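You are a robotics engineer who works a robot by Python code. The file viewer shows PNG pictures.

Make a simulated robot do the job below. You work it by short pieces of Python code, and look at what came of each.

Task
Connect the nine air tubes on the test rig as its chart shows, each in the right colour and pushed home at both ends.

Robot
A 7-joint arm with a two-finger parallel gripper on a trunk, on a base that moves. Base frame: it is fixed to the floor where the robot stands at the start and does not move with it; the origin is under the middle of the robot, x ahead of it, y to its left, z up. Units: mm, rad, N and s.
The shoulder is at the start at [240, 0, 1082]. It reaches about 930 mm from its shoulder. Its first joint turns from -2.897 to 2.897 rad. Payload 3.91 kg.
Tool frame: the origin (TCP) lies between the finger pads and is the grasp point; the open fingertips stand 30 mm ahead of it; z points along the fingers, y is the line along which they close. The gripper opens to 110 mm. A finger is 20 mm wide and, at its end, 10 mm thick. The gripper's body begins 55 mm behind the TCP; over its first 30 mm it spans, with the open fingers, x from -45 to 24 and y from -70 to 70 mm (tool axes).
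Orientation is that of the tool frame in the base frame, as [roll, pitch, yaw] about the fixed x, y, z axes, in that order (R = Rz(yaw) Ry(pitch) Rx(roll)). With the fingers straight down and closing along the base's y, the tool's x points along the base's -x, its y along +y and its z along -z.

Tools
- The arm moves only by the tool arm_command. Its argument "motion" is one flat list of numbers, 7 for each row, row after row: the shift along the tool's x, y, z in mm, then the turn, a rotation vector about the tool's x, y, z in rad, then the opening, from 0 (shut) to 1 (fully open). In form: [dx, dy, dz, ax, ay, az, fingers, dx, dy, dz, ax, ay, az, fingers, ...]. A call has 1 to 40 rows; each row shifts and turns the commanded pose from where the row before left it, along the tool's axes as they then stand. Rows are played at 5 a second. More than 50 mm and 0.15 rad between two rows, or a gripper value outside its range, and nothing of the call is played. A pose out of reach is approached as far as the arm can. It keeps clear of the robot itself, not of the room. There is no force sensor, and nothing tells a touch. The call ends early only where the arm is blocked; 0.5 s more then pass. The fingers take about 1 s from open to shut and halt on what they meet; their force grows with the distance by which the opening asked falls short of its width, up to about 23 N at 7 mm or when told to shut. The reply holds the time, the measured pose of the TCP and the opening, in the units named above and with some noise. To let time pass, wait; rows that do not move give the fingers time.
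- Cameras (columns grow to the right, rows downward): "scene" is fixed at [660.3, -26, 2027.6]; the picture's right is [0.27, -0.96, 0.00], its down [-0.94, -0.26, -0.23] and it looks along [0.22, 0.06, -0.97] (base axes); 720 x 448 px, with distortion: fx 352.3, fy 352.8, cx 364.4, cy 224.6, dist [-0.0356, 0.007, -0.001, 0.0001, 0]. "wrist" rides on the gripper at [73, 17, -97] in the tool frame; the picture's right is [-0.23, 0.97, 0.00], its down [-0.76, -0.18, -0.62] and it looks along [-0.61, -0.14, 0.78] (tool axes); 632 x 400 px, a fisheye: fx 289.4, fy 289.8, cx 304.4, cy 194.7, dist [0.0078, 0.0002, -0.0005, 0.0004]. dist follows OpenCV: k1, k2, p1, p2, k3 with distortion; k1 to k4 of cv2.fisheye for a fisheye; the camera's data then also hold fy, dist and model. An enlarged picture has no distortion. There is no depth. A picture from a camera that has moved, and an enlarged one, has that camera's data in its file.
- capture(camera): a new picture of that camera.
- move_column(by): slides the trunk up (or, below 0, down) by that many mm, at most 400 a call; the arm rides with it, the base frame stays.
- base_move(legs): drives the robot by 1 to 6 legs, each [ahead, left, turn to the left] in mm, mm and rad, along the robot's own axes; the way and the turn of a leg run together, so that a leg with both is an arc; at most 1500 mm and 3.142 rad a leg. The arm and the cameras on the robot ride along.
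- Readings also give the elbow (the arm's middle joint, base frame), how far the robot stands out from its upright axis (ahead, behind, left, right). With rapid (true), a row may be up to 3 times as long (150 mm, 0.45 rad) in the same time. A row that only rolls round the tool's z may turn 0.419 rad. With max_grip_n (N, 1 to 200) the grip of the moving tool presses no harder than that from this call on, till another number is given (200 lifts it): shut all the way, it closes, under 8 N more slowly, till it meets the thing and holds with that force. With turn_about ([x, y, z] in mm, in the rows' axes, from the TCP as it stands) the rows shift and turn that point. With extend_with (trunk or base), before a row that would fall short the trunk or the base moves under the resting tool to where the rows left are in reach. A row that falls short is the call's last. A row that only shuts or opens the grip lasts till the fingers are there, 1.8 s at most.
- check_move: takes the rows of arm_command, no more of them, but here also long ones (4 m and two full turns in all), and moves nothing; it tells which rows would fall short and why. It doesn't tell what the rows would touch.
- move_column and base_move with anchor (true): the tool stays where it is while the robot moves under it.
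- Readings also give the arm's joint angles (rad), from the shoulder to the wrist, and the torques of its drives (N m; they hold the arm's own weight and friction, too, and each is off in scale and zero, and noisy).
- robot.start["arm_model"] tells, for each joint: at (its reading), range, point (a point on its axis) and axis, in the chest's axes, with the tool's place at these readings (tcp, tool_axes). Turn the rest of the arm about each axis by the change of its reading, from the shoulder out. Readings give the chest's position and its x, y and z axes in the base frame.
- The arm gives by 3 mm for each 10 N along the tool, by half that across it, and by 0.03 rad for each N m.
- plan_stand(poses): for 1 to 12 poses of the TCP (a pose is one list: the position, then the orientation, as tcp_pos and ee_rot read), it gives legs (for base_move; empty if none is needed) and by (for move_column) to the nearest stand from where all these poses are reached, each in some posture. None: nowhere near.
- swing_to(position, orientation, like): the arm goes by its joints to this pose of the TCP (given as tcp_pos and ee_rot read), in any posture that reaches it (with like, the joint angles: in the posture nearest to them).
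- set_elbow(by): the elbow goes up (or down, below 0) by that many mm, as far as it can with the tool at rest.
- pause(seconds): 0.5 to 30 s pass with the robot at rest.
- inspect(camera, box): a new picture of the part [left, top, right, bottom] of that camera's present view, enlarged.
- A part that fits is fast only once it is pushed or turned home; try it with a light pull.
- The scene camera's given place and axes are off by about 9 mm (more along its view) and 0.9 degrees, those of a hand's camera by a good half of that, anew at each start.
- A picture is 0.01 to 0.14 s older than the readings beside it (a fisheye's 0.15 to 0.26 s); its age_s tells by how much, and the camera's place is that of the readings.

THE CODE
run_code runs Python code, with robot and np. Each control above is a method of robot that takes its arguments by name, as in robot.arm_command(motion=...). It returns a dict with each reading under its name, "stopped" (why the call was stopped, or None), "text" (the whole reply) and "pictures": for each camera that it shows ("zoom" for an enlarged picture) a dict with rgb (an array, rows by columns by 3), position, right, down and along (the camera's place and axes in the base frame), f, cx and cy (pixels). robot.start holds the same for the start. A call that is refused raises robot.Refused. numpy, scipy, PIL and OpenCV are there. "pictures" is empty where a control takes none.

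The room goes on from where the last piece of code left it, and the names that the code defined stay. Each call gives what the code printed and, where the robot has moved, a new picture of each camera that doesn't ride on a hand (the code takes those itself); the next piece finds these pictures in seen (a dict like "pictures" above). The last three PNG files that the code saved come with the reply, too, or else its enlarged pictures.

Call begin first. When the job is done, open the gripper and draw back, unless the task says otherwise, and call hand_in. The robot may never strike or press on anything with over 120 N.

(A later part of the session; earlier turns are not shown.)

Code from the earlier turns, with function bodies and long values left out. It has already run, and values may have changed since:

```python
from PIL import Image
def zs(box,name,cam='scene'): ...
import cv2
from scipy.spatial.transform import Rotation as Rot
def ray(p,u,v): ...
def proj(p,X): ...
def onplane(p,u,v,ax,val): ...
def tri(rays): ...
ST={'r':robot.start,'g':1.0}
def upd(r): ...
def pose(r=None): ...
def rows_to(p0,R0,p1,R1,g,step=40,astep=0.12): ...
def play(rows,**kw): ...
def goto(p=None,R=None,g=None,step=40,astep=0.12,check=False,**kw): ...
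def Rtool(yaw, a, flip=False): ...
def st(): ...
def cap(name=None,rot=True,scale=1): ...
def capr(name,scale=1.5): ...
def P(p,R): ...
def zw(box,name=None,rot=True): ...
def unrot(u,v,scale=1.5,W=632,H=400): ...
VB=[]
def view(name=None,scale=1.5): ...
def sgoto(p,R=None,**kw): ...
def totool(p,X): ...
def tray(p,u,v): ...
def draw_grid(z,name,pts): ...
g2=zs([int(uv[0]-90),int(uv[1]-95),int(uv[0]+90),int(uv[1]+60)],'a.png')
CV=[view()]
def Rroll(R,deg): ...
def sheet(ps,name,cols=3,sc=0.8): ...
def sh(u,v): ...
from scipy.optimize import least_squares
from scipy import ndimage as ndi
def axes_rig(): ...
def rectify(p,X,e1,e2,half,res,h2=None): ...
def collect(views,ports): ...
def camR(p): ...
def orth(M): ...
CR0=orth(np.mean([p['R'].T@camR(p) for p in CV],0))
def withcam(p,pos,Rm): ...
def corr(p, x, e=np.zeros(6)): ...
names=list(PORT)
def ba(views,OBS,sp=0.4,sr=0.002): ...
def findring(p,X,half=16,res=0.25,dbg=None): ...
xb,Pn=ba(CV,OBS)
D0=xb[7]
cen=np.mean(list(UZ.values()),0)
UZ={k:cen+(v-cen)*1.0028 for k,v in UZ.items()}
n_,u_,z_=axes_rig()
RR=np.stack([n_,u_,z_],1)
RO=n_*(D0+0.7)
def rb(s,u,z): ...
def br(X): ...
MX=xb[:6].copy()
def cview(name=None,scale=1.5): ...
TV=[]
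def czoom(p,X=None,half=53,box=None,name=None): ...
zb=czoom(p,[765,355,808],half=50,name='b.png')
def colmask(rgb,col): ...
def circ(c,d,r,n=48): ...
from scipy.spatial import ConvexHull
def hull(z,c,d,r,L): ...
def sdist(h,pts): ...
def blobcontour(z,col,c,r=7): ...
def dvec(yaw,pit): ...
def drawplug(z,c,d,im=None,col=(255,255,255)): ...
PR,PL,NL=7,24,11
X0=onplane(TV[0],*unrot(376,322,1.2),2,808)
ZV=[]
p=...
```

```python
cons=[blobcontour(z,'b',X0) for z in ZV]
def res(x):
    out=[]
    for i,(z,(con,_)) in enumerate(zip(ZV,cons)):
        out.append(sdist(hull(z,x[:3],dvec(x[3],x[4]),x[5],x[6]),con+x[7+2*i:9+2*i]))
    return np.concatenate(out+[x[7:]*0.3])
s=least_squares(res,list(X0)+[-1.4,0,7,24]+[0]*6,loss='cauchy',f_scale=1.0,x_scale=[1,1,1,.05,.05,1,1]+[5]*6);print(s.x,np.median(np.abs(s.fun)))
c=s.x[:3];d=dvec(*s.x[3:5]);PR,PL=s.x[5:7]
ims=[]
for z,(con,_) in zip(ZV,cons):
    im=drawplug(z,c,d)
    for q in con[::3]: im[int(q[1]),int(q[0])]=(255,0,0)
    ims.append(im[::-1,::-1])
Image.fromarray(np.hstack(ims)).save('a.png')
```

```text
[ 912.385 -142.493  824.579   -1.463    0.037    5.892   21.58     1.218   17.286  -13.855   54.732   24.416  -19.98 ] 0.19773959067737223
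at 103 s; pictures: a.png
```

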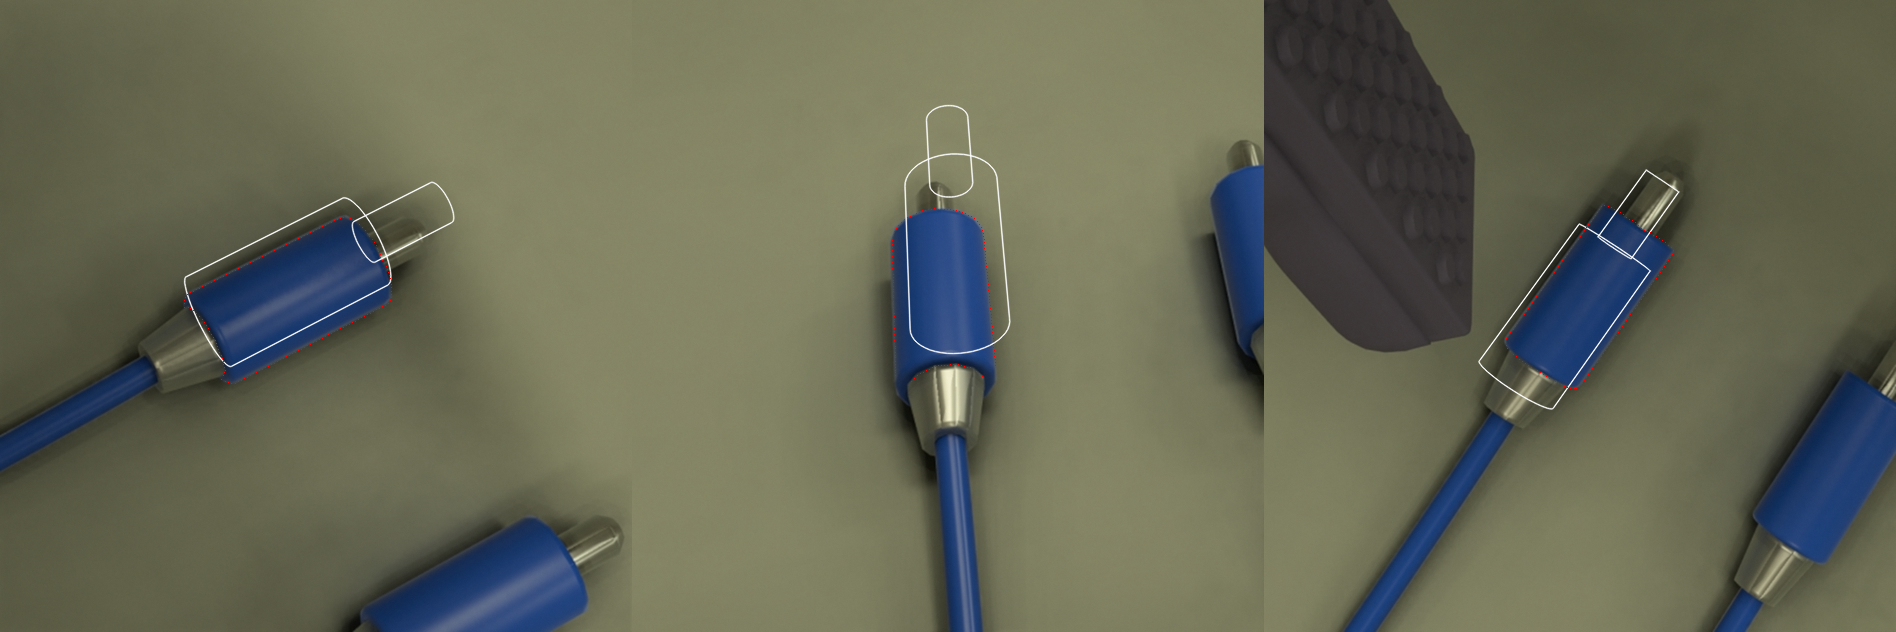

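```python
def rob(r,s=1.0): return np.sign(r)*s*np.sqrt(np.log1p((r/s)**2))
def res(x):
    out=[]
    for i,(z,(con,_)) in enumerate(zip(ZV,cons)):
        out.append(rob(sdist(hull(z,x[:3],dvec(x[3],x[4]),x[5],x[6]),con+x[7+2*i:9+2*i]),1.5))
    return np.concatenate(out+[x[7:]*2.0])
s=least_squares(res,[913,-147,807,-1.46,0,6.5,24]+[0]*6,x_scale=[1,1,1,.05,.05,1,1]+[5]*6);print(s.x,np.median(np.abs(s.fun)))
c=s.x[:3];d=dvec(*s.x[3:5]);PR,PL=s.x[5:7]
ims=[]
for z,(con,_) in zip(ZV,cons):
    im=drawplug(z,c,d)
    ims.append(im[::-1,::-1])
Image.fromarray(np.hstack(ims)).save('a.png')
```

```text
[ 915.847 -145.649  808.505   -1.465    0.049    6.347   23.582    2.112    0.527   -4.83     0.403    1.596    3.333] 0.317583865420475
at 103 s; pictures: a.png
```

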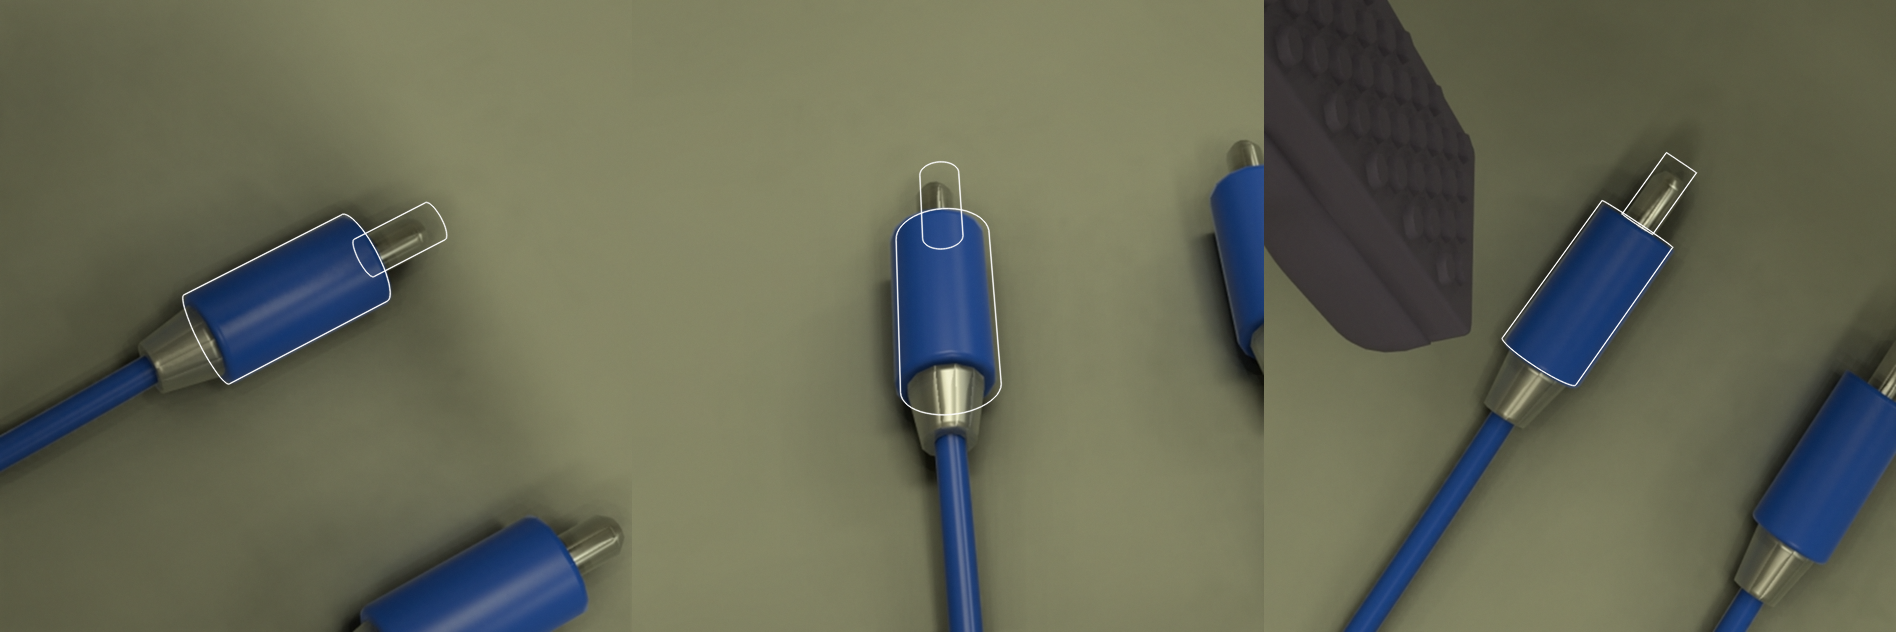

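```python
PR,PL,NL=6.45,23.8,9.0;ZT=801.8
AM=robot.start['arm_model'];Q0=np.array(AM['at']);QR=np.array(AM['range']);AP=np.array(AM['point']);AX=np.array(AM['axis']);AX/=np.linalg.norm(AX,axis=1)[:,None]
T0=np.array(AM['tcp']);TR0=orth(np.array(AM['tool_axes']).T)
def rod(a,t):
    K=np.array([[0,-a[2],a[1]],[a[2],0,-a[0]],[-a[1],a[0],0]]);return np.eye(3)+np.sin(t)*K+(1-np.cos(t))*K@K
def chest(base=None,zc=None):
    r=ST['r']
    if base is None: return np.array(r['chest position']),np.array(r['chest axes']).T
    Rz=rod([0,0,1],base[2]);return np.array([base[0],base[1],zc or r['chest position'][2]])+Rz@np.array([144.5,0,0]),Rz
def fk(q,ch=None):
    c,Rc=ch or chest();R=Rc.copy();t=c.copy();pts=[];axs=[]
    for i in range(7):
        pts.append(R@AP[i]+t);axs.append(R@AX[i])
        Ri=rod(AX[i],q[i]-Q0[i]);t=t+R@(AP[i]-Ri@AP[i]);R=R@Ri
    return R@T0+t,R@TR0,np.array(pts),np.array(axs)
def ik(p,R,q0,ch=None,it=80,margin=0.03,null=None):
    q=np.array(q0,float)
    for _ in range(it):
        pp,Rr,pts,axs=fk(q,ch);e=np.concatenate([(p-pp)/300,Rot.from_matrix(R@Rr.T).as_rotvec()])
        if np.linalg.norm(e)<2e-4:return q
        J=np.vstack([np.cross(axs,pp-pts).T/300,axs.T])
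        dq=J.T@np.linalg.solve(J@J.T+0.002*np.eye(6),e)
        m=np.abs(dq).max();dq*=min(1,0.4/m)
        q=np.clip(q+dq,QR[:,0]+margin,QR[:,1]-margin)
    return None
def qmargin(q): return np.minimum(q-QR[:,0],QR[:,1]-q).min()
def iks(p,R,ch=None,n=40,seed=0):
    rs=np.random.RandomState(seed);out=[]
    for i in range(n):
        q0=np.array([1.2,1.5,-1.3,1.9,-1.6,1.4,0])+rs.uniform(-1,1,7)*[1,.6,1,.4,1,.6,2.8]
        q=ik(np.array(p,float),R,q0,ch)
        if q is not None: out.append(q)
    return sorted(out,key=lambda q:-qmargin(q))
q=np.array(ST['r']['joint angles']);f=fk(q);print(f[0],ST['r']['tcp_pos'],f[2][3],ST['r']['elbow'],Rot.from_matrix(f[1].T@pose()[1]).as_rotvec())
for h in (95,60,180,-170):
    for base in (None,(200,-250,0.6),(200,-350,1.0)):
        sol=[s for s in iks([760,-210,835],Rtool(h,30),chest(base) if base else None,n=25) if fk(s,chest(base) if base else None)[2][3][2]>930 and s[5]>0]
        neg=[s for s in sol if s[6]<0];pos=[s for s in sol if s[6]>=0]
        print(h,base,'neg',(neg[0],round(qmargin(neg[0]),2)) if neg else None,'pos',(pos[0],round(qmargin(pos[0]),2)) if pos else None)
```

```text
[ 879.569 -198.975  921.745] [878.9, -198.4, 920.0] [ 573.888 -214.588 1143.457] [572.4, -216.3, 1143.9] [0.001 0.    0.   ]
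95 None neg None pos (array([ 1.789,  1.59 , -1.83 ,  1.618, -1.047,  1.443,  1.269]), np.float64(0.56))
95 (200, -250, 0.6) neg None pos (array([ 2.153,  1.41 , -1.736,  2.069, -1.303,  1.293,  1.934]), np.float64(0.5))
95 (200, -350, 1.0) neg None pos (array([ 2.306,  1.545, -1.799,  1.896, -1.17 ,  1.138,  1.925]), np.float64(0.56))
60 None neg None pos (array([ 1.988,  1.451, -1.718,  1.795, -1.22 ,  1.269,  1.874]), np.float64(0.71))
60 (200, -250, 0.6) neg None pos (array([ 2.291,  1.45 , -1.8  ,  2.258, -1.548,  1.01 ,  2.599]), np.float64(0.31))
60 (200, -350, 1.0) neg None pos (array([ 2.393,  1.68 , -1.901,  2.105, -1.398,  0.748,  2.66 ]), np.float64(0.34))
180 None neg None pos (array([ 1.469,  1.798, -2.046,  1.656, -1.288,  1.609,  0.125]), np.float64(0.37))
180 (200, -250, 0.6) neg (array([-0.157,  1.139,  1.504,  1.885,  1.468,  1.977, -1.225]), np.float64(0.03)) pos (array([ 1.688,  1.727, -1.94 ,  1.885, -1.178,  1.57 ,  0.688]), np.float64(0.44))
180 (200, -350, 1.0) neg None pos (array([ 1.859,  1.767, -2.014,  1.64 , -1.06 ,  1.542,  0.616]), np.float64(0.4))
-170 None neg (array([ 1.393,  1.921, -2.182,  1.705, -1.246,  1.476, -0.017]), np.float64(0.24)) pos (array([ 1.475,  1.788, -2.023,  1.705, -1.382,  1.625,  0.022]), np.float64(0.38))
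-170 (200, -250, 0.6) neg (array([-0.198,  1.069,  1.458,  1.902,  1.492,  1.977, -1.368]), np.float64(0.03)) pos (array([ 1.654,  1.741, -1.951,  1.902, -1.226,  1.594,  0.571]), np.float64(0.41))
-170 (200, -350, 1.0) neg (array([ 0.257,  1.162,  1.431,  1.654,  1.489,  1.977, -1.163]), np.float64(0.03)) pos (array([ 1.828,  1.778, -2.023,  1.655, -1.113,  1.567,  0.496]), np.float64(0.39))
at 103 s; pictures: none, as the robot has not moved
```

```python
allv=[v for v in VB]+CV+[t['raw'] for t in TV]
Cn=np.array([73,17,-97.])
for p in allv:
    e=p['R'].T@(p['position']-p['tcp'])-Cn
    print(e,p['R']@e,Rot.from_matrix(CR0.T@p['R'].T@orth(camR(p))).as_rotvec()*1000)
```

```text
[-2.26   1.799 -2.27 ] [ 1.983 -0.637  3.026] [-1.666  0.099 -1.478]
[-1.667 -0.182 -0.953] [-0.13  -0.67   1.804] [-0.121 -1.137 -1.033]
[-1.667 -0.182 -0.953] [-0.13  -0.67   1.804] [-0.121 -1.137 -1.033]
[-1.191  0.903 -2.981] [ 1.364 -0.601  2.982] [-3.19   1.057 -0.12 ]
[-0.869 -0.702 -0.593] [ 0.335 -0.679  1.012] [-0.263 -1.983 -0.124]
[-1.175 -2.013 -1.049] [ 0.357 -1.995  1.557] [-2.408 -0.133  0.108]
[-0.919 -0.271 -0.718] [ 0.477 -0.188  1.082] [-2.337  1.332  0.472]
[-1.064 -0.789 -2.14 ] [-0.652 -0.573  2.362] [-1.337  0.002 -1.562]
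[-2.061 -0.742 -2.814] [ 0.507 -1.215  3.314] [ 3.469  1.816 -0.246]
[-2.171 -0.053 -1.289] [0.445 0.892 2.32 ] [ 0.476 -2.048 -0.683]
[-2.231 -0.047 -0.608] [ 1.284 -0.276  1.904] [0.169 1.792 0.793]
[-1.036 -0.069 -1.33 ] [-0.353 -0.096  1.647] [ 2.231 -0.778  1.243]
[-0.153  0.015 -0.835] [0.364 0.016 0.767] [-0.021 -1.649 -0.728]
[ 0.59  -0.57  -1.635] [-0.145 -0.572  1.731] [-0.71  -2.839 -1.991]
[-0.657  1.632 -2.381] [1.255 1.628 2.131] [-0.452 -1.494 -1.997]
[ 0.297 -0.266 -0.411] [-0.262 -0.187  0.474] [-1.62   1.745 -2.527]
at 103 s; pictures: none, as the robot has not moved
```

```python
def cview(name=None,scale=1.5):
    p=view(name,scale);q=corr(p,MX);q['raw']=p
    q['R']=orth(camR(p))@CR0.T;q['tcp']=p['position']-q['R']@Cn
    return q
sgoto([880,-200,960],Rtool(-40,0),g=0.25);upd(robot.pause(seconds=1));p=cview();st()
z=czoom(p,p['tcp']+p['R']@np.array([0,0,12]),half=70)
im=z['rgb'].copy();w=ST['r']['opening']/2
for sgn in(1,-1):
    pts=[[10,sgn*w,-20],[10,sgn*w,30],[-10,sgn*w,30],[-10,sgn*w,-20]];uv=proj(z,[p['tcp']+p['R']@np.array(a) for a in pts])
    cv2.polylines(im,[np.round(uv*8).astype(np.int32)],False,(255,255,0),1,cv2.LINE_AA,3)
    pts=[[10,sgn*w,30],[10,sgn*(w+10),30],[10,sgn*(w+10),5]];uv=proj(z,[p['tcp']+p['R']@np.array(a) for a in pts])
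    cv2.polylines(im,[np.round(uv*8).astype(np.int32)],False,(0,255,255),1,cv2.LINE_AA,3)
Image.fromarray(np.hstack([np.clip(z['rgb'][::-1,::-1]*2.0,0,255).astype(np.uint8),im[::-1,::-1]])).save('a.png')
```

```text
t 104.7 tcp [881.3, -201.0, 960.4] rot [-3.14, -0.003, 2.446] open 27.3 q [1.529, 1.778, -1.618, 1.635, -1.365, 1.513, -2.288] elbow [522.0, -223.1, 1178.4] base [210.5, 110.2, 0.066] trunk [-620.0, 63.0]
at 105 s; pictures: scene, a.png
```

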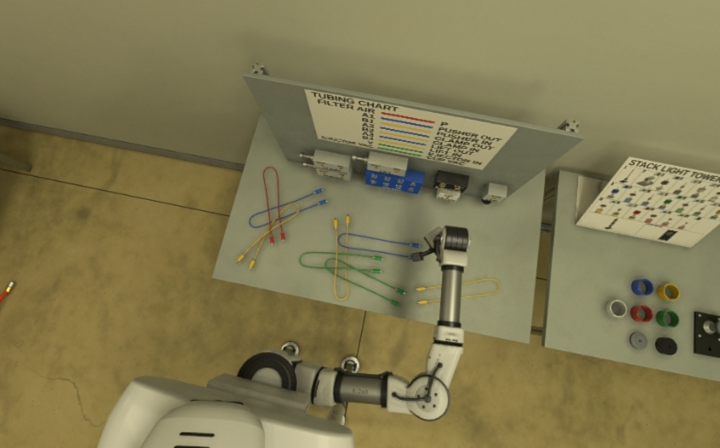

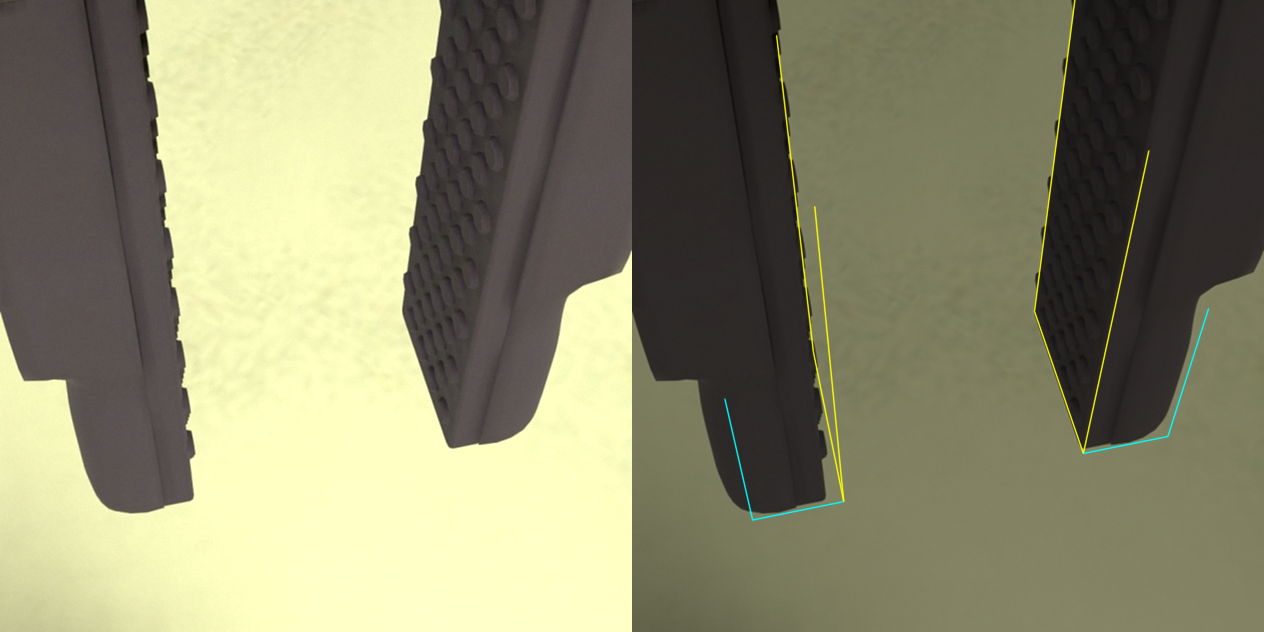

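```python
YOFF=1.0
def fit_table(p,col,X,yaw0,half=53,name=None,zs_=1.0):
    X=np.array(X,float);z=czoom(p,X,half=half)
    bc=blobcontour(z,col,X)
    if bc is None:
        if name: Image.fromarray(z['rgb'][::-1,::-1].copy()).save(name)
        print('no blob');return None
    con,uv=bc;c0=onplane(z,*uv,2,X[2]);best=None
    def res(x): return np.concatenate([rob(sdist(hull(z,x[:3],dvec(x[3],x[4]),PR,PL),con),1.5)/np.sqrt(len(con))*3,[(x[2]-X[2])/zs_,(x[4]-0.03)/0.08]])
    for dy in (0,-0.5,0.5):
        s=least_squares(res,list(c0)+[np.radians(yaw0)+dy,0.03],x_scale=[1,1,1,.05,.05])
        if best is None or s.cost<best.cost:best=s
    x=best.x;c=x[:3];d=dvec(x[3],x[4])
    e=np.abs(sdist(hull(z,c,d,PR,PL),con))
    print('plug',c,'yaw %.1f pitch %.1f med %.2f in %.2f'%(np.degrees(x[3]),np.degrees(x[4]),np.median(e),(e<1.5).mean()))
    if name: Image.fromarray(drawplug(z,c,d)[::-1,::-1].copy()).save(name)
    return c,np.degrees(x[3]),np.degrees(x[4])
def grasp_pose(c,yaw,a,clear=1.2,front=2.5):
    R=Rtool(yaw,a);ar=np.radians(abs(a));h=dvec(np.radians(yaw),0)
    hf=30*np.sin(np.radians(a))+10*np.cos(ar)
    hc=hf+front-PL/2 if a>5 else 30*np.sin(np.radians(a))
    p=np.array([c[0],c[1],0])-h*hc-R[:,1]*YOFF;p[2]=ZT+clear+30*np.cos(ar)+10*np.sin(ar)
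    return p,R
def rel(dp,dR=None,g=None,R0=None,step=40,astep=0.12,**kw):
    R0=pose()[1] if R0 is None else R0
    if g is None:g=ST['g']
    ST['g']=g
    return play(rows_to(np.zeros(3),R0,np.array(dp,float),R0 if dR is None else dR@R0,g,step,astep),**kw)
def servo(p,R,tol=0.5,n=3,step=25,g=None):
    for i in range(n+1):
        v=cview();e=p-v['tcp'];dR=R@v['R'].T;an=np.linalg.norm(Rot.from_matrix(dR).as_rotvec())
        if (np.linalg.norm(e)<tol and an<0.008) or i==n:break
        r=rel(e,dR,R0=v['R'],step=step,g=g)
        if r.get('stopped'):v=cview();break
        upd(robot.pause(seconds=0.5))
    print('servo err',p-v['tcp'],round(an,4));return v
def grip(g,n=5):
    ST['g']=g;r=play([[0,0,0,0,0,0,g]]*n);print('opening',r['opening']);return r
X=onplane(TV[0],*unrot(464,450,1.2),2,808);print(X)
gp,gR=grasp_pose(X,-80,0)
sgoto(gp+[0,0,60],gR,g=0.35);upd(robot.pause(seconds=0.5));st()
p=cview('b.png');f=fit_table(p,'y',X,100,name='a.png')
```

```text
[ 775.947 -201.486  808.   ]
t 106.8 tcp [773.3, -200.0, 892.7] rot [-3.141, 0.0, 1.74] open 38.4 q [1.81, 1.777, -1.733, 1.963, -1.438, 1.344, -1.555] elbow [420.7, -230.0, 1175.2] base [210.5, 110.2, 0.066] trunk [-620.0, 63.0]
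plug [ 777.318 -202.977  806.251] yaw 112.4 pitch 3.4 med 1.06 in 0.75
at 107 s; pictures: scene, b.png, a.png
```

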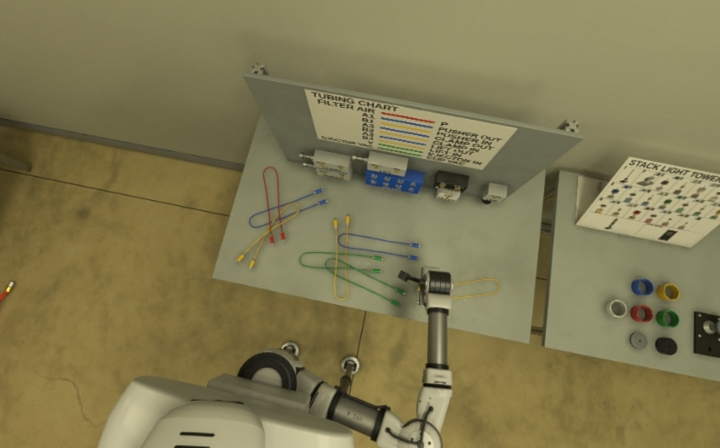

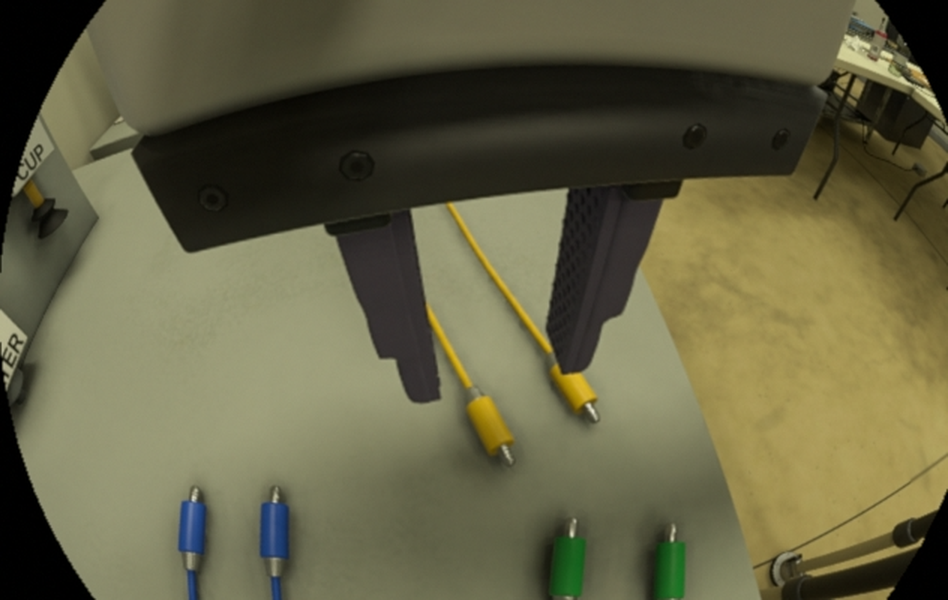

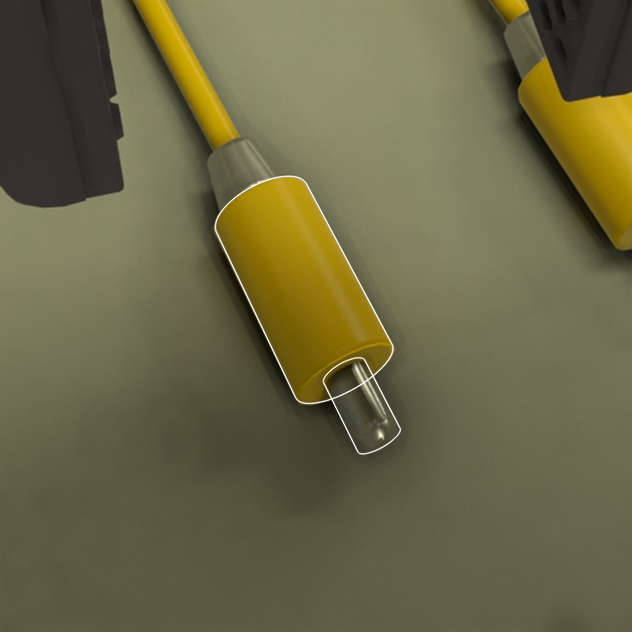

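```python
def refine(z,col,con,h):
    # move contour points to the half-way colour crossing along the model's normal
    f=z['rgb'].astype(np.float32);sc=colmask(z['rgb'],col)
    dd=con@h.equations[:,:2].T+h.equations[:,2];nn=h.equations[dd.argmax(1),:2];ok=np.abs(dd.max(1))<4
    con=con[ok];nn=nn[ok];t=np.arange(-4,4.01,0.25)
    xs=con[:,0,None]+nn[:,0,None]*t;ys=con[:,1,None]+nn[:,1,None]*t
    pr=np.stack([ndi.map_coordinates(f[...,k],[ys,xs],order=1,mode='nearest') for k in range(3)],-1)
    a=pr[:,:4].mean(1);b=pr[:,-4:].mean(1);v=b-a;L2=(v**2).sum(1)
    w=((pr-a[:,None])*v[:,None]).sum(-1)/(L2[:,None]+1e-6)
    off=t[0]+(1-np.clip(w,0,1)).sum(1)*0.25-0.125
    good=(L2>25**2)&(np.abs(off)<2.2)
    return (con+nn*off[:,None])[good]
cons2=[refine(z,'b',con,hull(z,s.x[:3],dvec(*s.x[3:5]),6.4,23.7)) if False else None for z,(con,_) in zip(ZV,cons)]
x0=np.array([915.847,-145.649,808.505,-1.465,0.049,6.347,23.582,2.112,0.527,-4.83,0.403,1.596,3.333])
cons2=[]
for i,(z,(con,_)) in enumerate(zip(ZV,cons)):
    o=x0[7+2*i:9+2*i];zz=dict(z);zz['cx']=z['cx']-o[0];zz['cy']=z['cy']-o[1]
    cons2.append(refine(z,'b',con,hull(zz,x0[:3],dvec(*x0[3:5]),x0[5],x0[6])));print(len(con),len(cons2[-1]))
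def res(x):
    return np.concatenate([rob(sdist(hull(z,x[:3],dvec(x[3],x[4]),x[5],x[6]),con+x[7+2*i:9+2*i]),0.7) for i,(z,con) in enumerate(zip(ZV,cons2))]+[x[7:]*1.0])
s=least_squares(res,x0,x_scale=[1,1,1,.05,.05,1,1]+[5]*6);print(s.x,np.median(np.abs(s.fun)))
z=czoom(p,f[0]);con,_=blobcontour(z,'y',f[0]);c2=refine(z,'y',con,hull(z,f[0],dvec(*np.radians(f[1:])),PR,PL));print(len(con),len(c2))
s2=least_squares(lambda x:rob(sdist(hull(z,[x[0],x[1],808.3]+np.zeros(3),dvec(x[2],x[3]),x[4],x[5]),c2),0.7),[f[0][0],f[0][1]+2,np.radians(f[1]),0.05,6.3,23.5],x_scale=[1,1,.05,.05,1,1]);print(s2.x,np.median(np.abs(s2.fun)))
```

```text
504 433
449 375
419 419
[ 915.845 -145.577  808.6     -1.458    0.023    6.336   23.655    1.175    1.073   -5.067    0.652    1.587    2.815] 0.3014489487697059
740 518
[ 777.422 -202.006    1.975    0.038    6.419   23.484] 0.0816959482477403
at 107 s; pictures: 184_zoom.png
```

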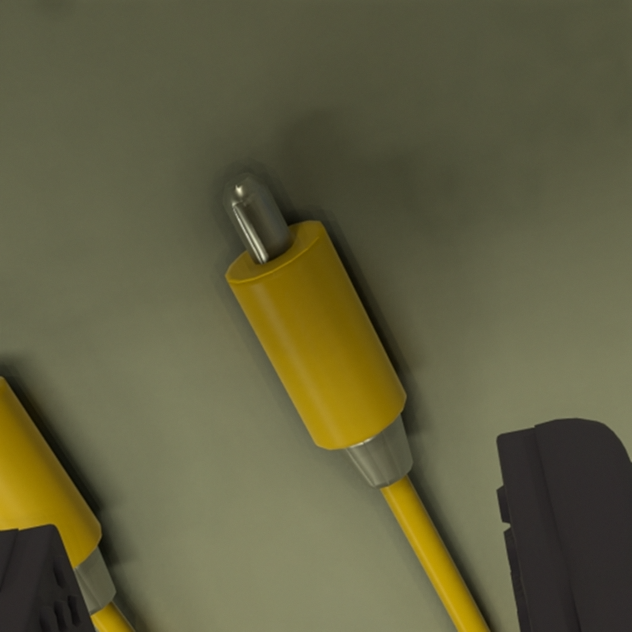

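```python
PR,PL=6.4,23.55;ZA=808.3
def fit_table(p,col,X,yaw0,half=53,name=None,zs_=0.4):
    X=np.array(X,float);z=czoom(p,X,half=half)
    bc=blobcontour(z,col,X)
    if bc is None:
        if name: Image.fromarray(z['rgb'][::-1,::-1].copy()).save(name)
        print('no blob');return None
    con,uv=bc;c0=onplane(z,*uv,2,X[2]);best=None
    def res(x,con,sc): return np.concatenate([rob(sdist(hull(z,x[:3],dvec(x[3],x[4]),PR,PL),con),sc)/np.sqrt(len(con))*3,[(x[2]-X[2])/zs_,(x[4]-0.03)/0.08]])
    for dy in (0,-0.5,0.5):
        s=least_squares(res,list(c0)+[np.radians(yaw0)+dy,0.03],x_scale=[1,1,1,.05,.05],args=(con,1.5))
        if best is None or s.cost<best.cost:best=s
    x=best.x;c2=refine(z,col,con,hull(z,x[:3],dvec(x[3],x[4]),PR,PL))
    if len(c2)>50: x=least_squares(res,x,x_scale=[1,1,1,.05,.05],args=(c2,0.7)).x
    c=x[:3];d=dvec(x[3],x[4])
    e=np.abs(sdist(hull(z,c,d,PR,PL),c2))
    print('plug',c,'yaw %.1f pitch %.1f med %.2f n %d/%d'%(np.degrees(x[3]),np.degrees(x[4]),np.median(e),(e<1.5).sum(),len(con)))
    if name: Image.fromarray(drawplug(z,c,d)[::-1,::-1].copy()).save(name)
    return c,np.degrees(x[3]),np.degrees(x[4])
f=fit_table(p,'y',[777,-202,ZA],113)
gp,gR=grasp_pose(f[0],f[1]-180,0,clear=1.5)
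ST['g']=0.3
v=servo(gp+[0,0,20],gR,n=2)
f=fit_table(v,'y',f[0],f[1],name='a.png')
gp,gR=grasp_pose(f[0],f[1]-180,0,clear=1.5)
v=servo(gp,gR,n=2,step=10);st()
r=grip(0);st()
v=cview('b.png');z=czoom(v,f[0],name='c.png')
```

```text
plug [ 777.41  -202.007  808.299] yaw 113.1 pitch 2.1 med 0.16 n 425/564
servo err [ 0.693  2.025 -2.245] 0.0056
plug [ 776.598 -202.783  808.44 ] yaw 112.8 pitch 2.4 med 0.40 n 516/660
servo err [-1.074  0.811  0.321] 0.002
t 112.0 tcp [775.0, -203.4, 832.7] rot [3.141, -0.001, 1.968] open 33.4 q [1.78, 1.693, -1.838, 1.932, -1.548, 1.279, -1.775] elbow [430.4, -234.6, 1136.1] base [210.5, 110.2, 0.066] trunk [-620.0, 63.0]
opening 11.7
t 113.8 tcp [775.0, -203.4, 832.7] rot [3.141, -0.001, 1.968] open 11.7 q [1.78, 1.693, -1.838, 1.932, -1.548, 1.279, -1.775] elbow [430.4, -234.6, 1136.1] base [210.5, 110.2, 0.066] trunk [-620.0, 63.0]
at 114 s; pictures: scene, a.png, b.png, c.png
```

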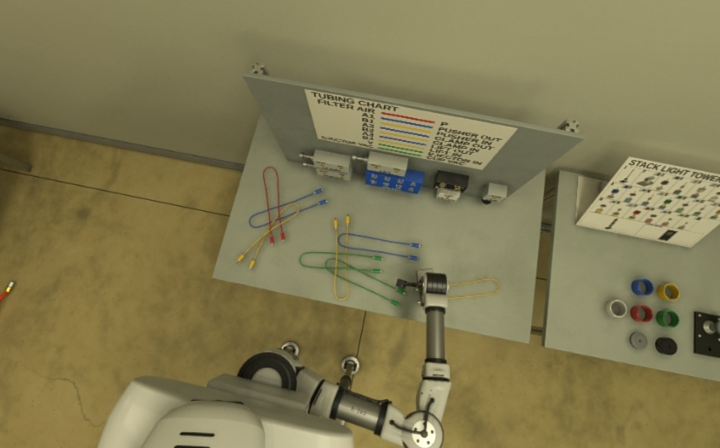

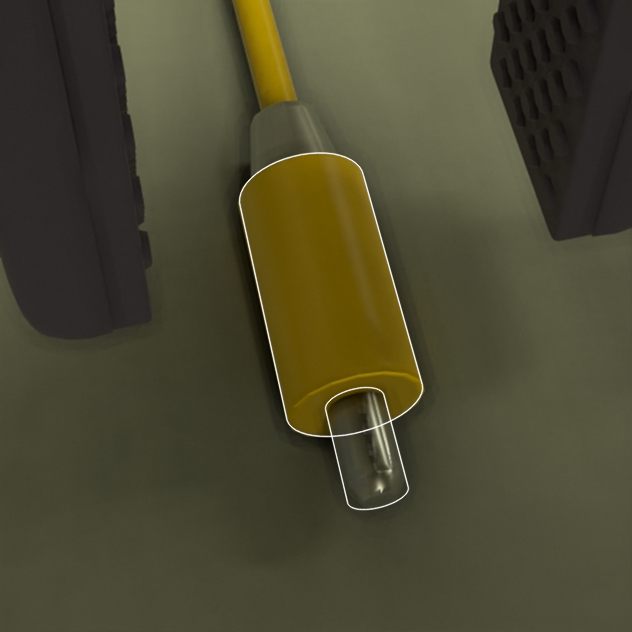

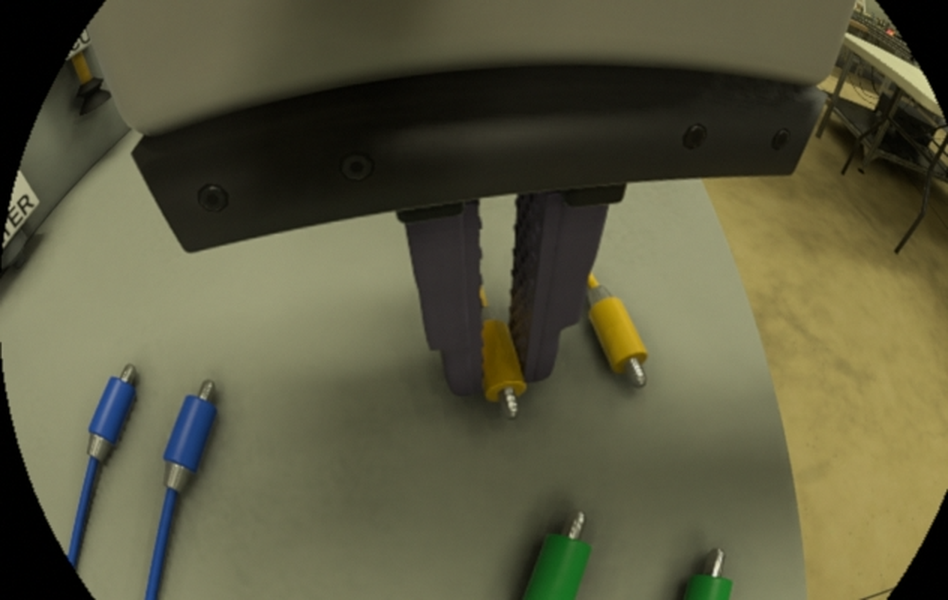

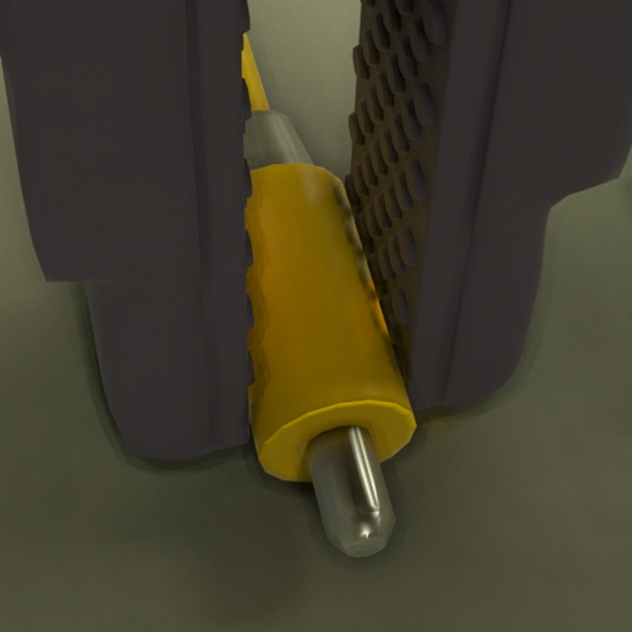

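```python
def sc(name='s.png',box=[200,130,540,345]):
    return zs(box,name)
rel([0,0,40],step=20)
sgoto([960,-230,873],Rtool(5-180,0),step=25,astep=0.1);st()
upd(robot.pause(seconds=1))
v=cview('a.png');sc('b.png')
```

```text
t 119.1 tcp [961.7, -226.9, 877.0] rot [3.141, -0.003, 0.086] open 11.7 q [1.271, 1.721, -1.848, 1.269, -1.342, 1.351, -0.073] elbow [607.9, -200.6, 1150.6] base [210.5, 110.2, 0.066] trunk [-620.0, 63.0]
at 120 s; pictures: scene, a.png, b.png
```

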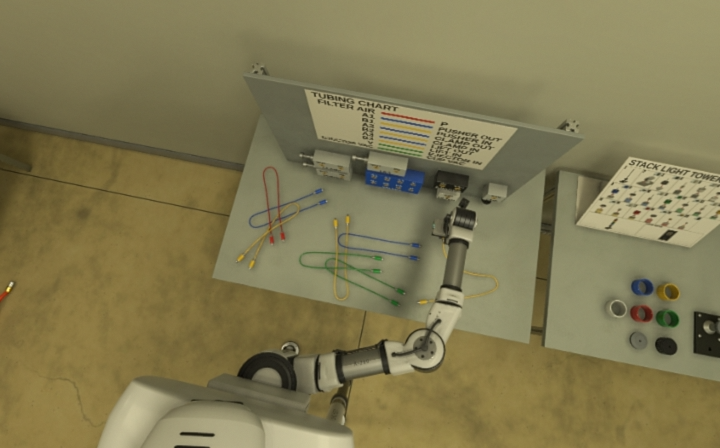

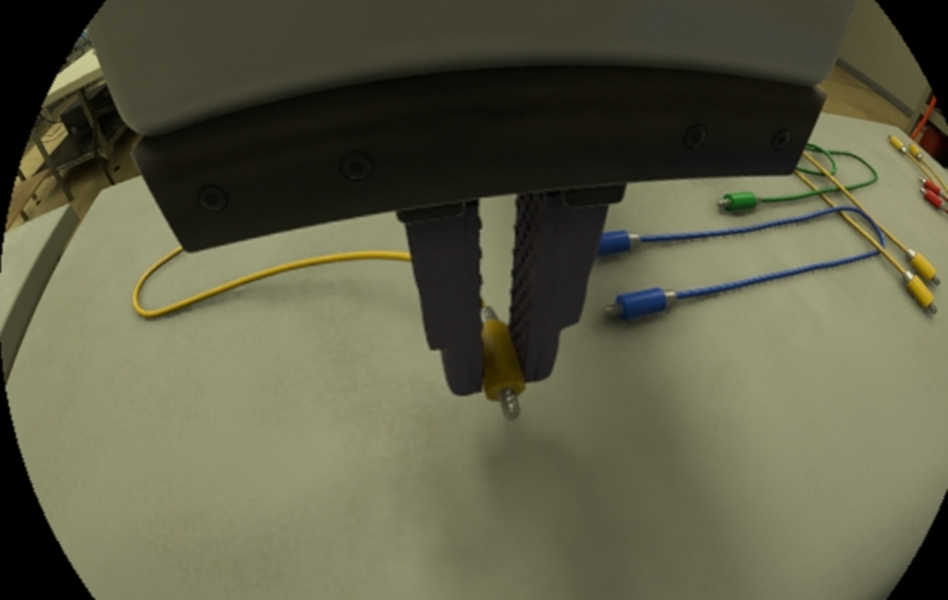

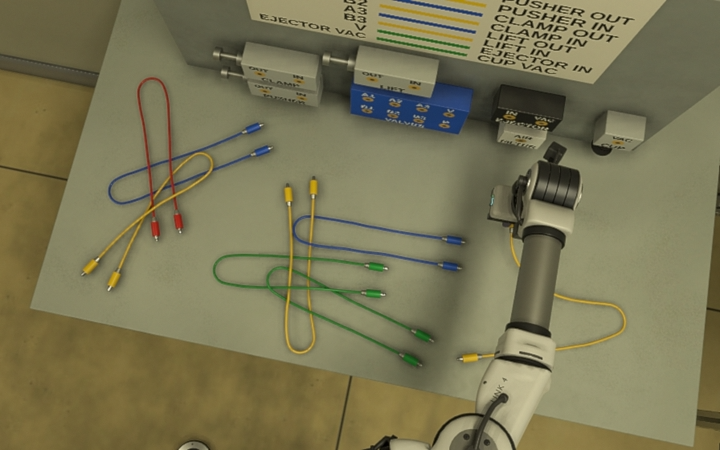

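```python
sgoto([960,-220,850],Rtool(-25-180,0),step=20,astep=0.1)
v=servo(np.array([960,-220,833.8]),Rtool(-25-180,0),n=1,step=10)
grip(0.3,4)
rel([0,0,70])
X=np.array([960,-220,ZA])
sgoto([930,-210,930],Rtool(-115,10))
gp,gR=grasp_pose(X,-25,30)
sgoto(gp+[0,0,45],gR);upd(robot.pause(seconds=0.5));st()
v=cview('b.png');f=fit_table(v,'y',X,-25,name='a.png')
```

```text
servo err [-0.74   0.294 -0.163] 0.0041
opening 32.8
t 132.1 tcp [947.6, -215.0, 879.4] rot [3.141, 0.527, 2.703] open 32.9 q [1.541, 1.785, -1.873, 1.798, -1.855, 0.866, -2.218] elbow [514.0, -226.0, 1170.0] base [210.5, 110.2, 0.066] trunk [-620.0, 63.0]
plug [ 951.211 -205.364  808.27 ] yaw 52.9 pitch -2.4 med 0.20 n 707/737
at 132 s; pictures: scene, b.png, a.png
```

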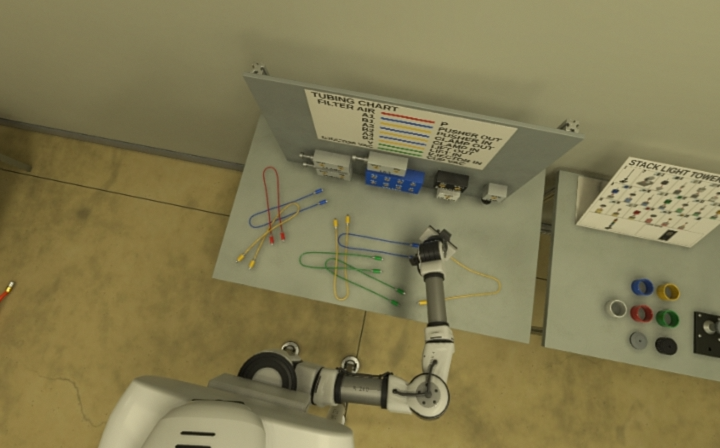

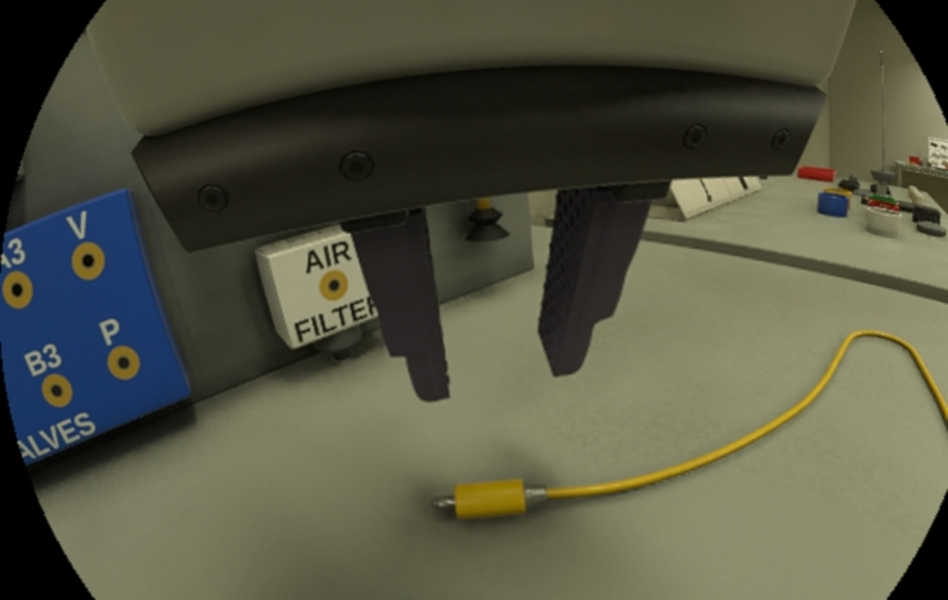

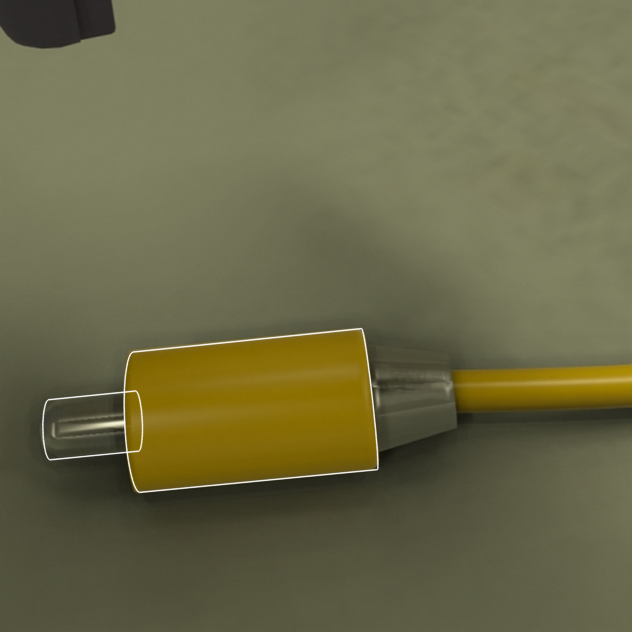

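```python
def tl(z,u,v,y):
    o,d=ray(z,u,v);o=z['R'].T@(o-z['tcp']);d=z['R'].T@d;return o+d*(y-o[1])/d[1]
for nm,uv,y in [('cam',(243,191),30),('cam',(213,207),30),('cam',(238,241),30),('cam',(263,221),30),('cable',(228,245),17),('tip',(402,38),26),('tip',(432,45),26),('rail',(351,145),55),('rail',(424,162),55),('box',(446,192),16),('box',(431,246),16),('flange',(313,226),0),('flange',(409,250),0)]:
    print(nm,tl(g2,*uv,y))
Image.fromarray(g2['rgb'][130:330,180:480]).resize((1200,800),Image.LANCZOS).save('a.png')
```

```text
cam [ 88.872  30.    -98.597]
cam [ 104.53    30.    -113.735]
cam [  82.984   30.    -130.46 ]
cam [  71.144   30.    -113.879]
cable [  89.567   17.    -133.273]
tip [15.1   26.    30.891]
tip [-5.542 26.    31.506]
rail [ 29.526  55.    -56.413]
rail [-17.189  55.    -54.742]
box [-38.959  16.    -61.318]
box [-37.821  16.    -98.597]
flange [  39.874    0.    -104.166]
flange [ -25.965    0.    -102.624]
at 132 s; pictures: a.png
```

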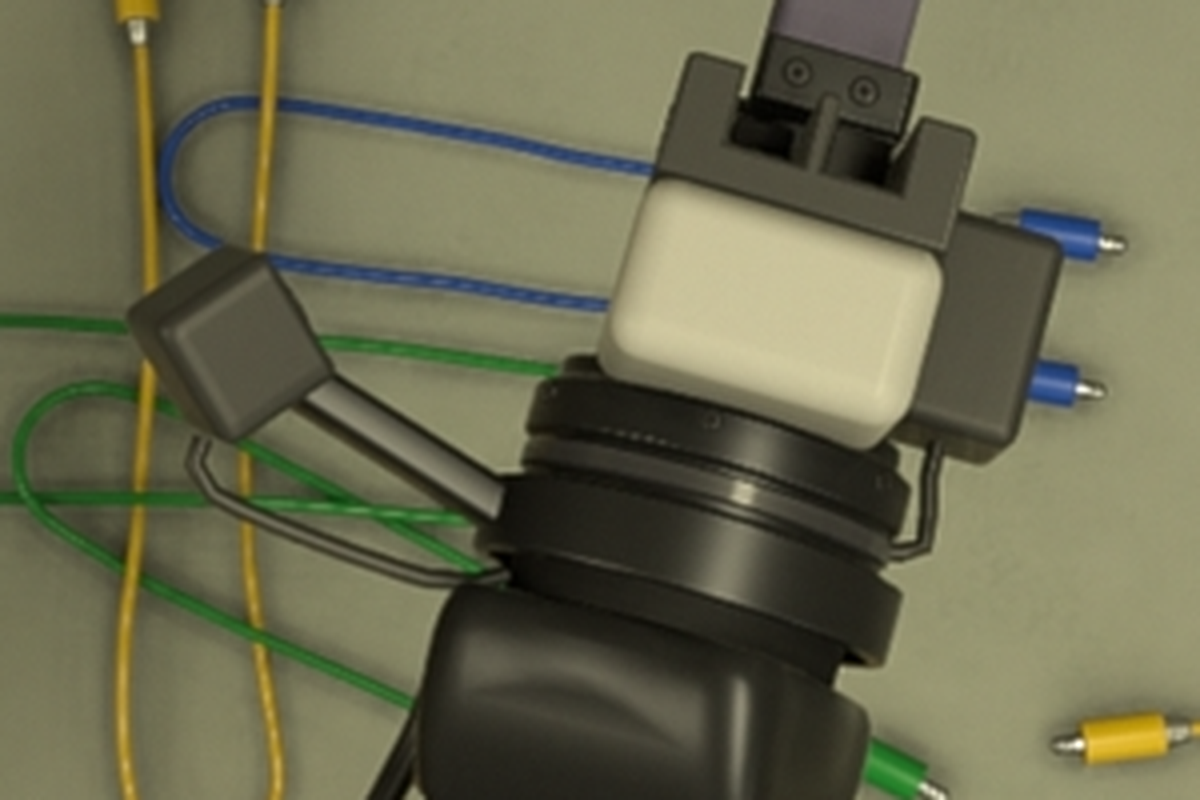

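```python
def grasp_pose(c,yaw,a=38,clear=1.0,front=2.3,flip=True):
    R=Rtool(yaw,a,flip);ar=np.radians(abs(a));h=dvec(np.radians(yaw),0)
    hf=30*np.sin(np.radians(a))+10*np.cos(ar)
    hc=hf+front-PL/2 if a>5 else 30*np.sin(np.radians(a))
    p=np.array([c[0],c[1],0])-h*hc-R[:,1]*YOFF;p[2]=ZT+clear+30*np.cos(ar)+10*np.sin(ar)
    return p,R
def cview(name=None,scale=1.5,rot=False):
    p=view();q=corr(p,MX);q['raw']=p
    q['R']=orth(camR(p))@CR0.T;q['tcp']=p['position']-q['R']@Cn
    if name:
        im=Image.fromarray(p['rgb'][::-1,::-1].copy() if rot else p['rgb']);im.resize((int(im.width*scale),int(im.height*scale)),Image.LANCZOS).save(name)
    return q
def fit_table(p,col,X,yaw0,half=53,name=None,zs_=0.4):
    X=np.array(X,float);z=czoom(p,X,half=half)
    bc=blobcontour(z,col,X)
    if bc is None:
        if name: Image.fromarray(z['rgb']).save(name)
        print('no blob');return None
    con,uv=bc;c0=onplane(z,*uv,2,X[2]);best=None
    def res(x,con,sc): return np.concatenate([rob(sdist(hull(z,x[:3],dvec(x[3],x[4]),PR,PL),con),sc)/np.sqrt(len(con))*3,[(x[2]-X[2])/zs_,(x[4]-0.02)/0.08]])
    for dy in (0,-0.5,0.5):
        s=least_squares(res,list(c0)+[np.radians(yaw0)+dy,0.03],x_scale=[1,1,1,.05,.05],args=(con,1.5))
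        if best is None or s.cost<best.cost:best=s
    x=best.x;c2=refine(z,col,con,hull(z,x[:3],dvec(x[3],x[4]),PR,PL))
    if len(c2)>50: x=least_squares(res,x,x_scale=[1,1,1,.05,.05],args=(c2,0.7)).x
    c=x[:3];d=dvec(x[3],x[4])
    e=np.abs(sdist(hull(z,c,d,PR,PL),c2))
    print('plug',c,'yaw %.1f pitch %.1f med %.2f n %d/%d'%(np.degrees(x[3]),np.degrees(x[4]),np.median(e),(e<1.5).sum(),len(con)))
    if name: Image.fromarray(drawplug(z,c,d)).save(name)
    return c,np.degrees(x[3]),np.degrees(x[4])
sgoto([920,-210,940],Rtool(-80,15))
sgoto([920,-220,930],Rtool(20,20,True));st()
gp,gR=grasp_pose(f[0],f[1])
sgoto(gp+[0,0,35],gR);upd(robot.pause(seconds=0.5));st()
v=cview('b.png');f=fit_table(v,'y',[f[0][0],f[0][1],ZA],f[1],name='a.png')
```

```text
t 137.3 tcp [919.4, -221.3, 929.7] rot [-3.141, -0.353, 0.349] open 32.9 q [1.604, 1.749, -1.698, 1.618, -1.283, 1.1, -0.332] elbow [495.4, -227.3, 1164.5] base [210.5, 110.2, 0.066] trunk [-620.0, 63.0]
t 139.3 tcp [939.2, -218.6, 865.0] rot [-3.141, -0.666, 0.925] open 32.9 q [1.546, 1.419, -1.581, 1.319, -1.1, 1.237, -1.204] elbow [516.9, -226.9, 1049.6] base [210.5, 110.2, 0.066] trunk [-620.0, 63.0]
plug [ 952.711 -207.76   808.297] yaw 54.9 pitch 0.8 med 0.10 n 607/646
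at 139 s; pictures: scene, b.png, a.png
```

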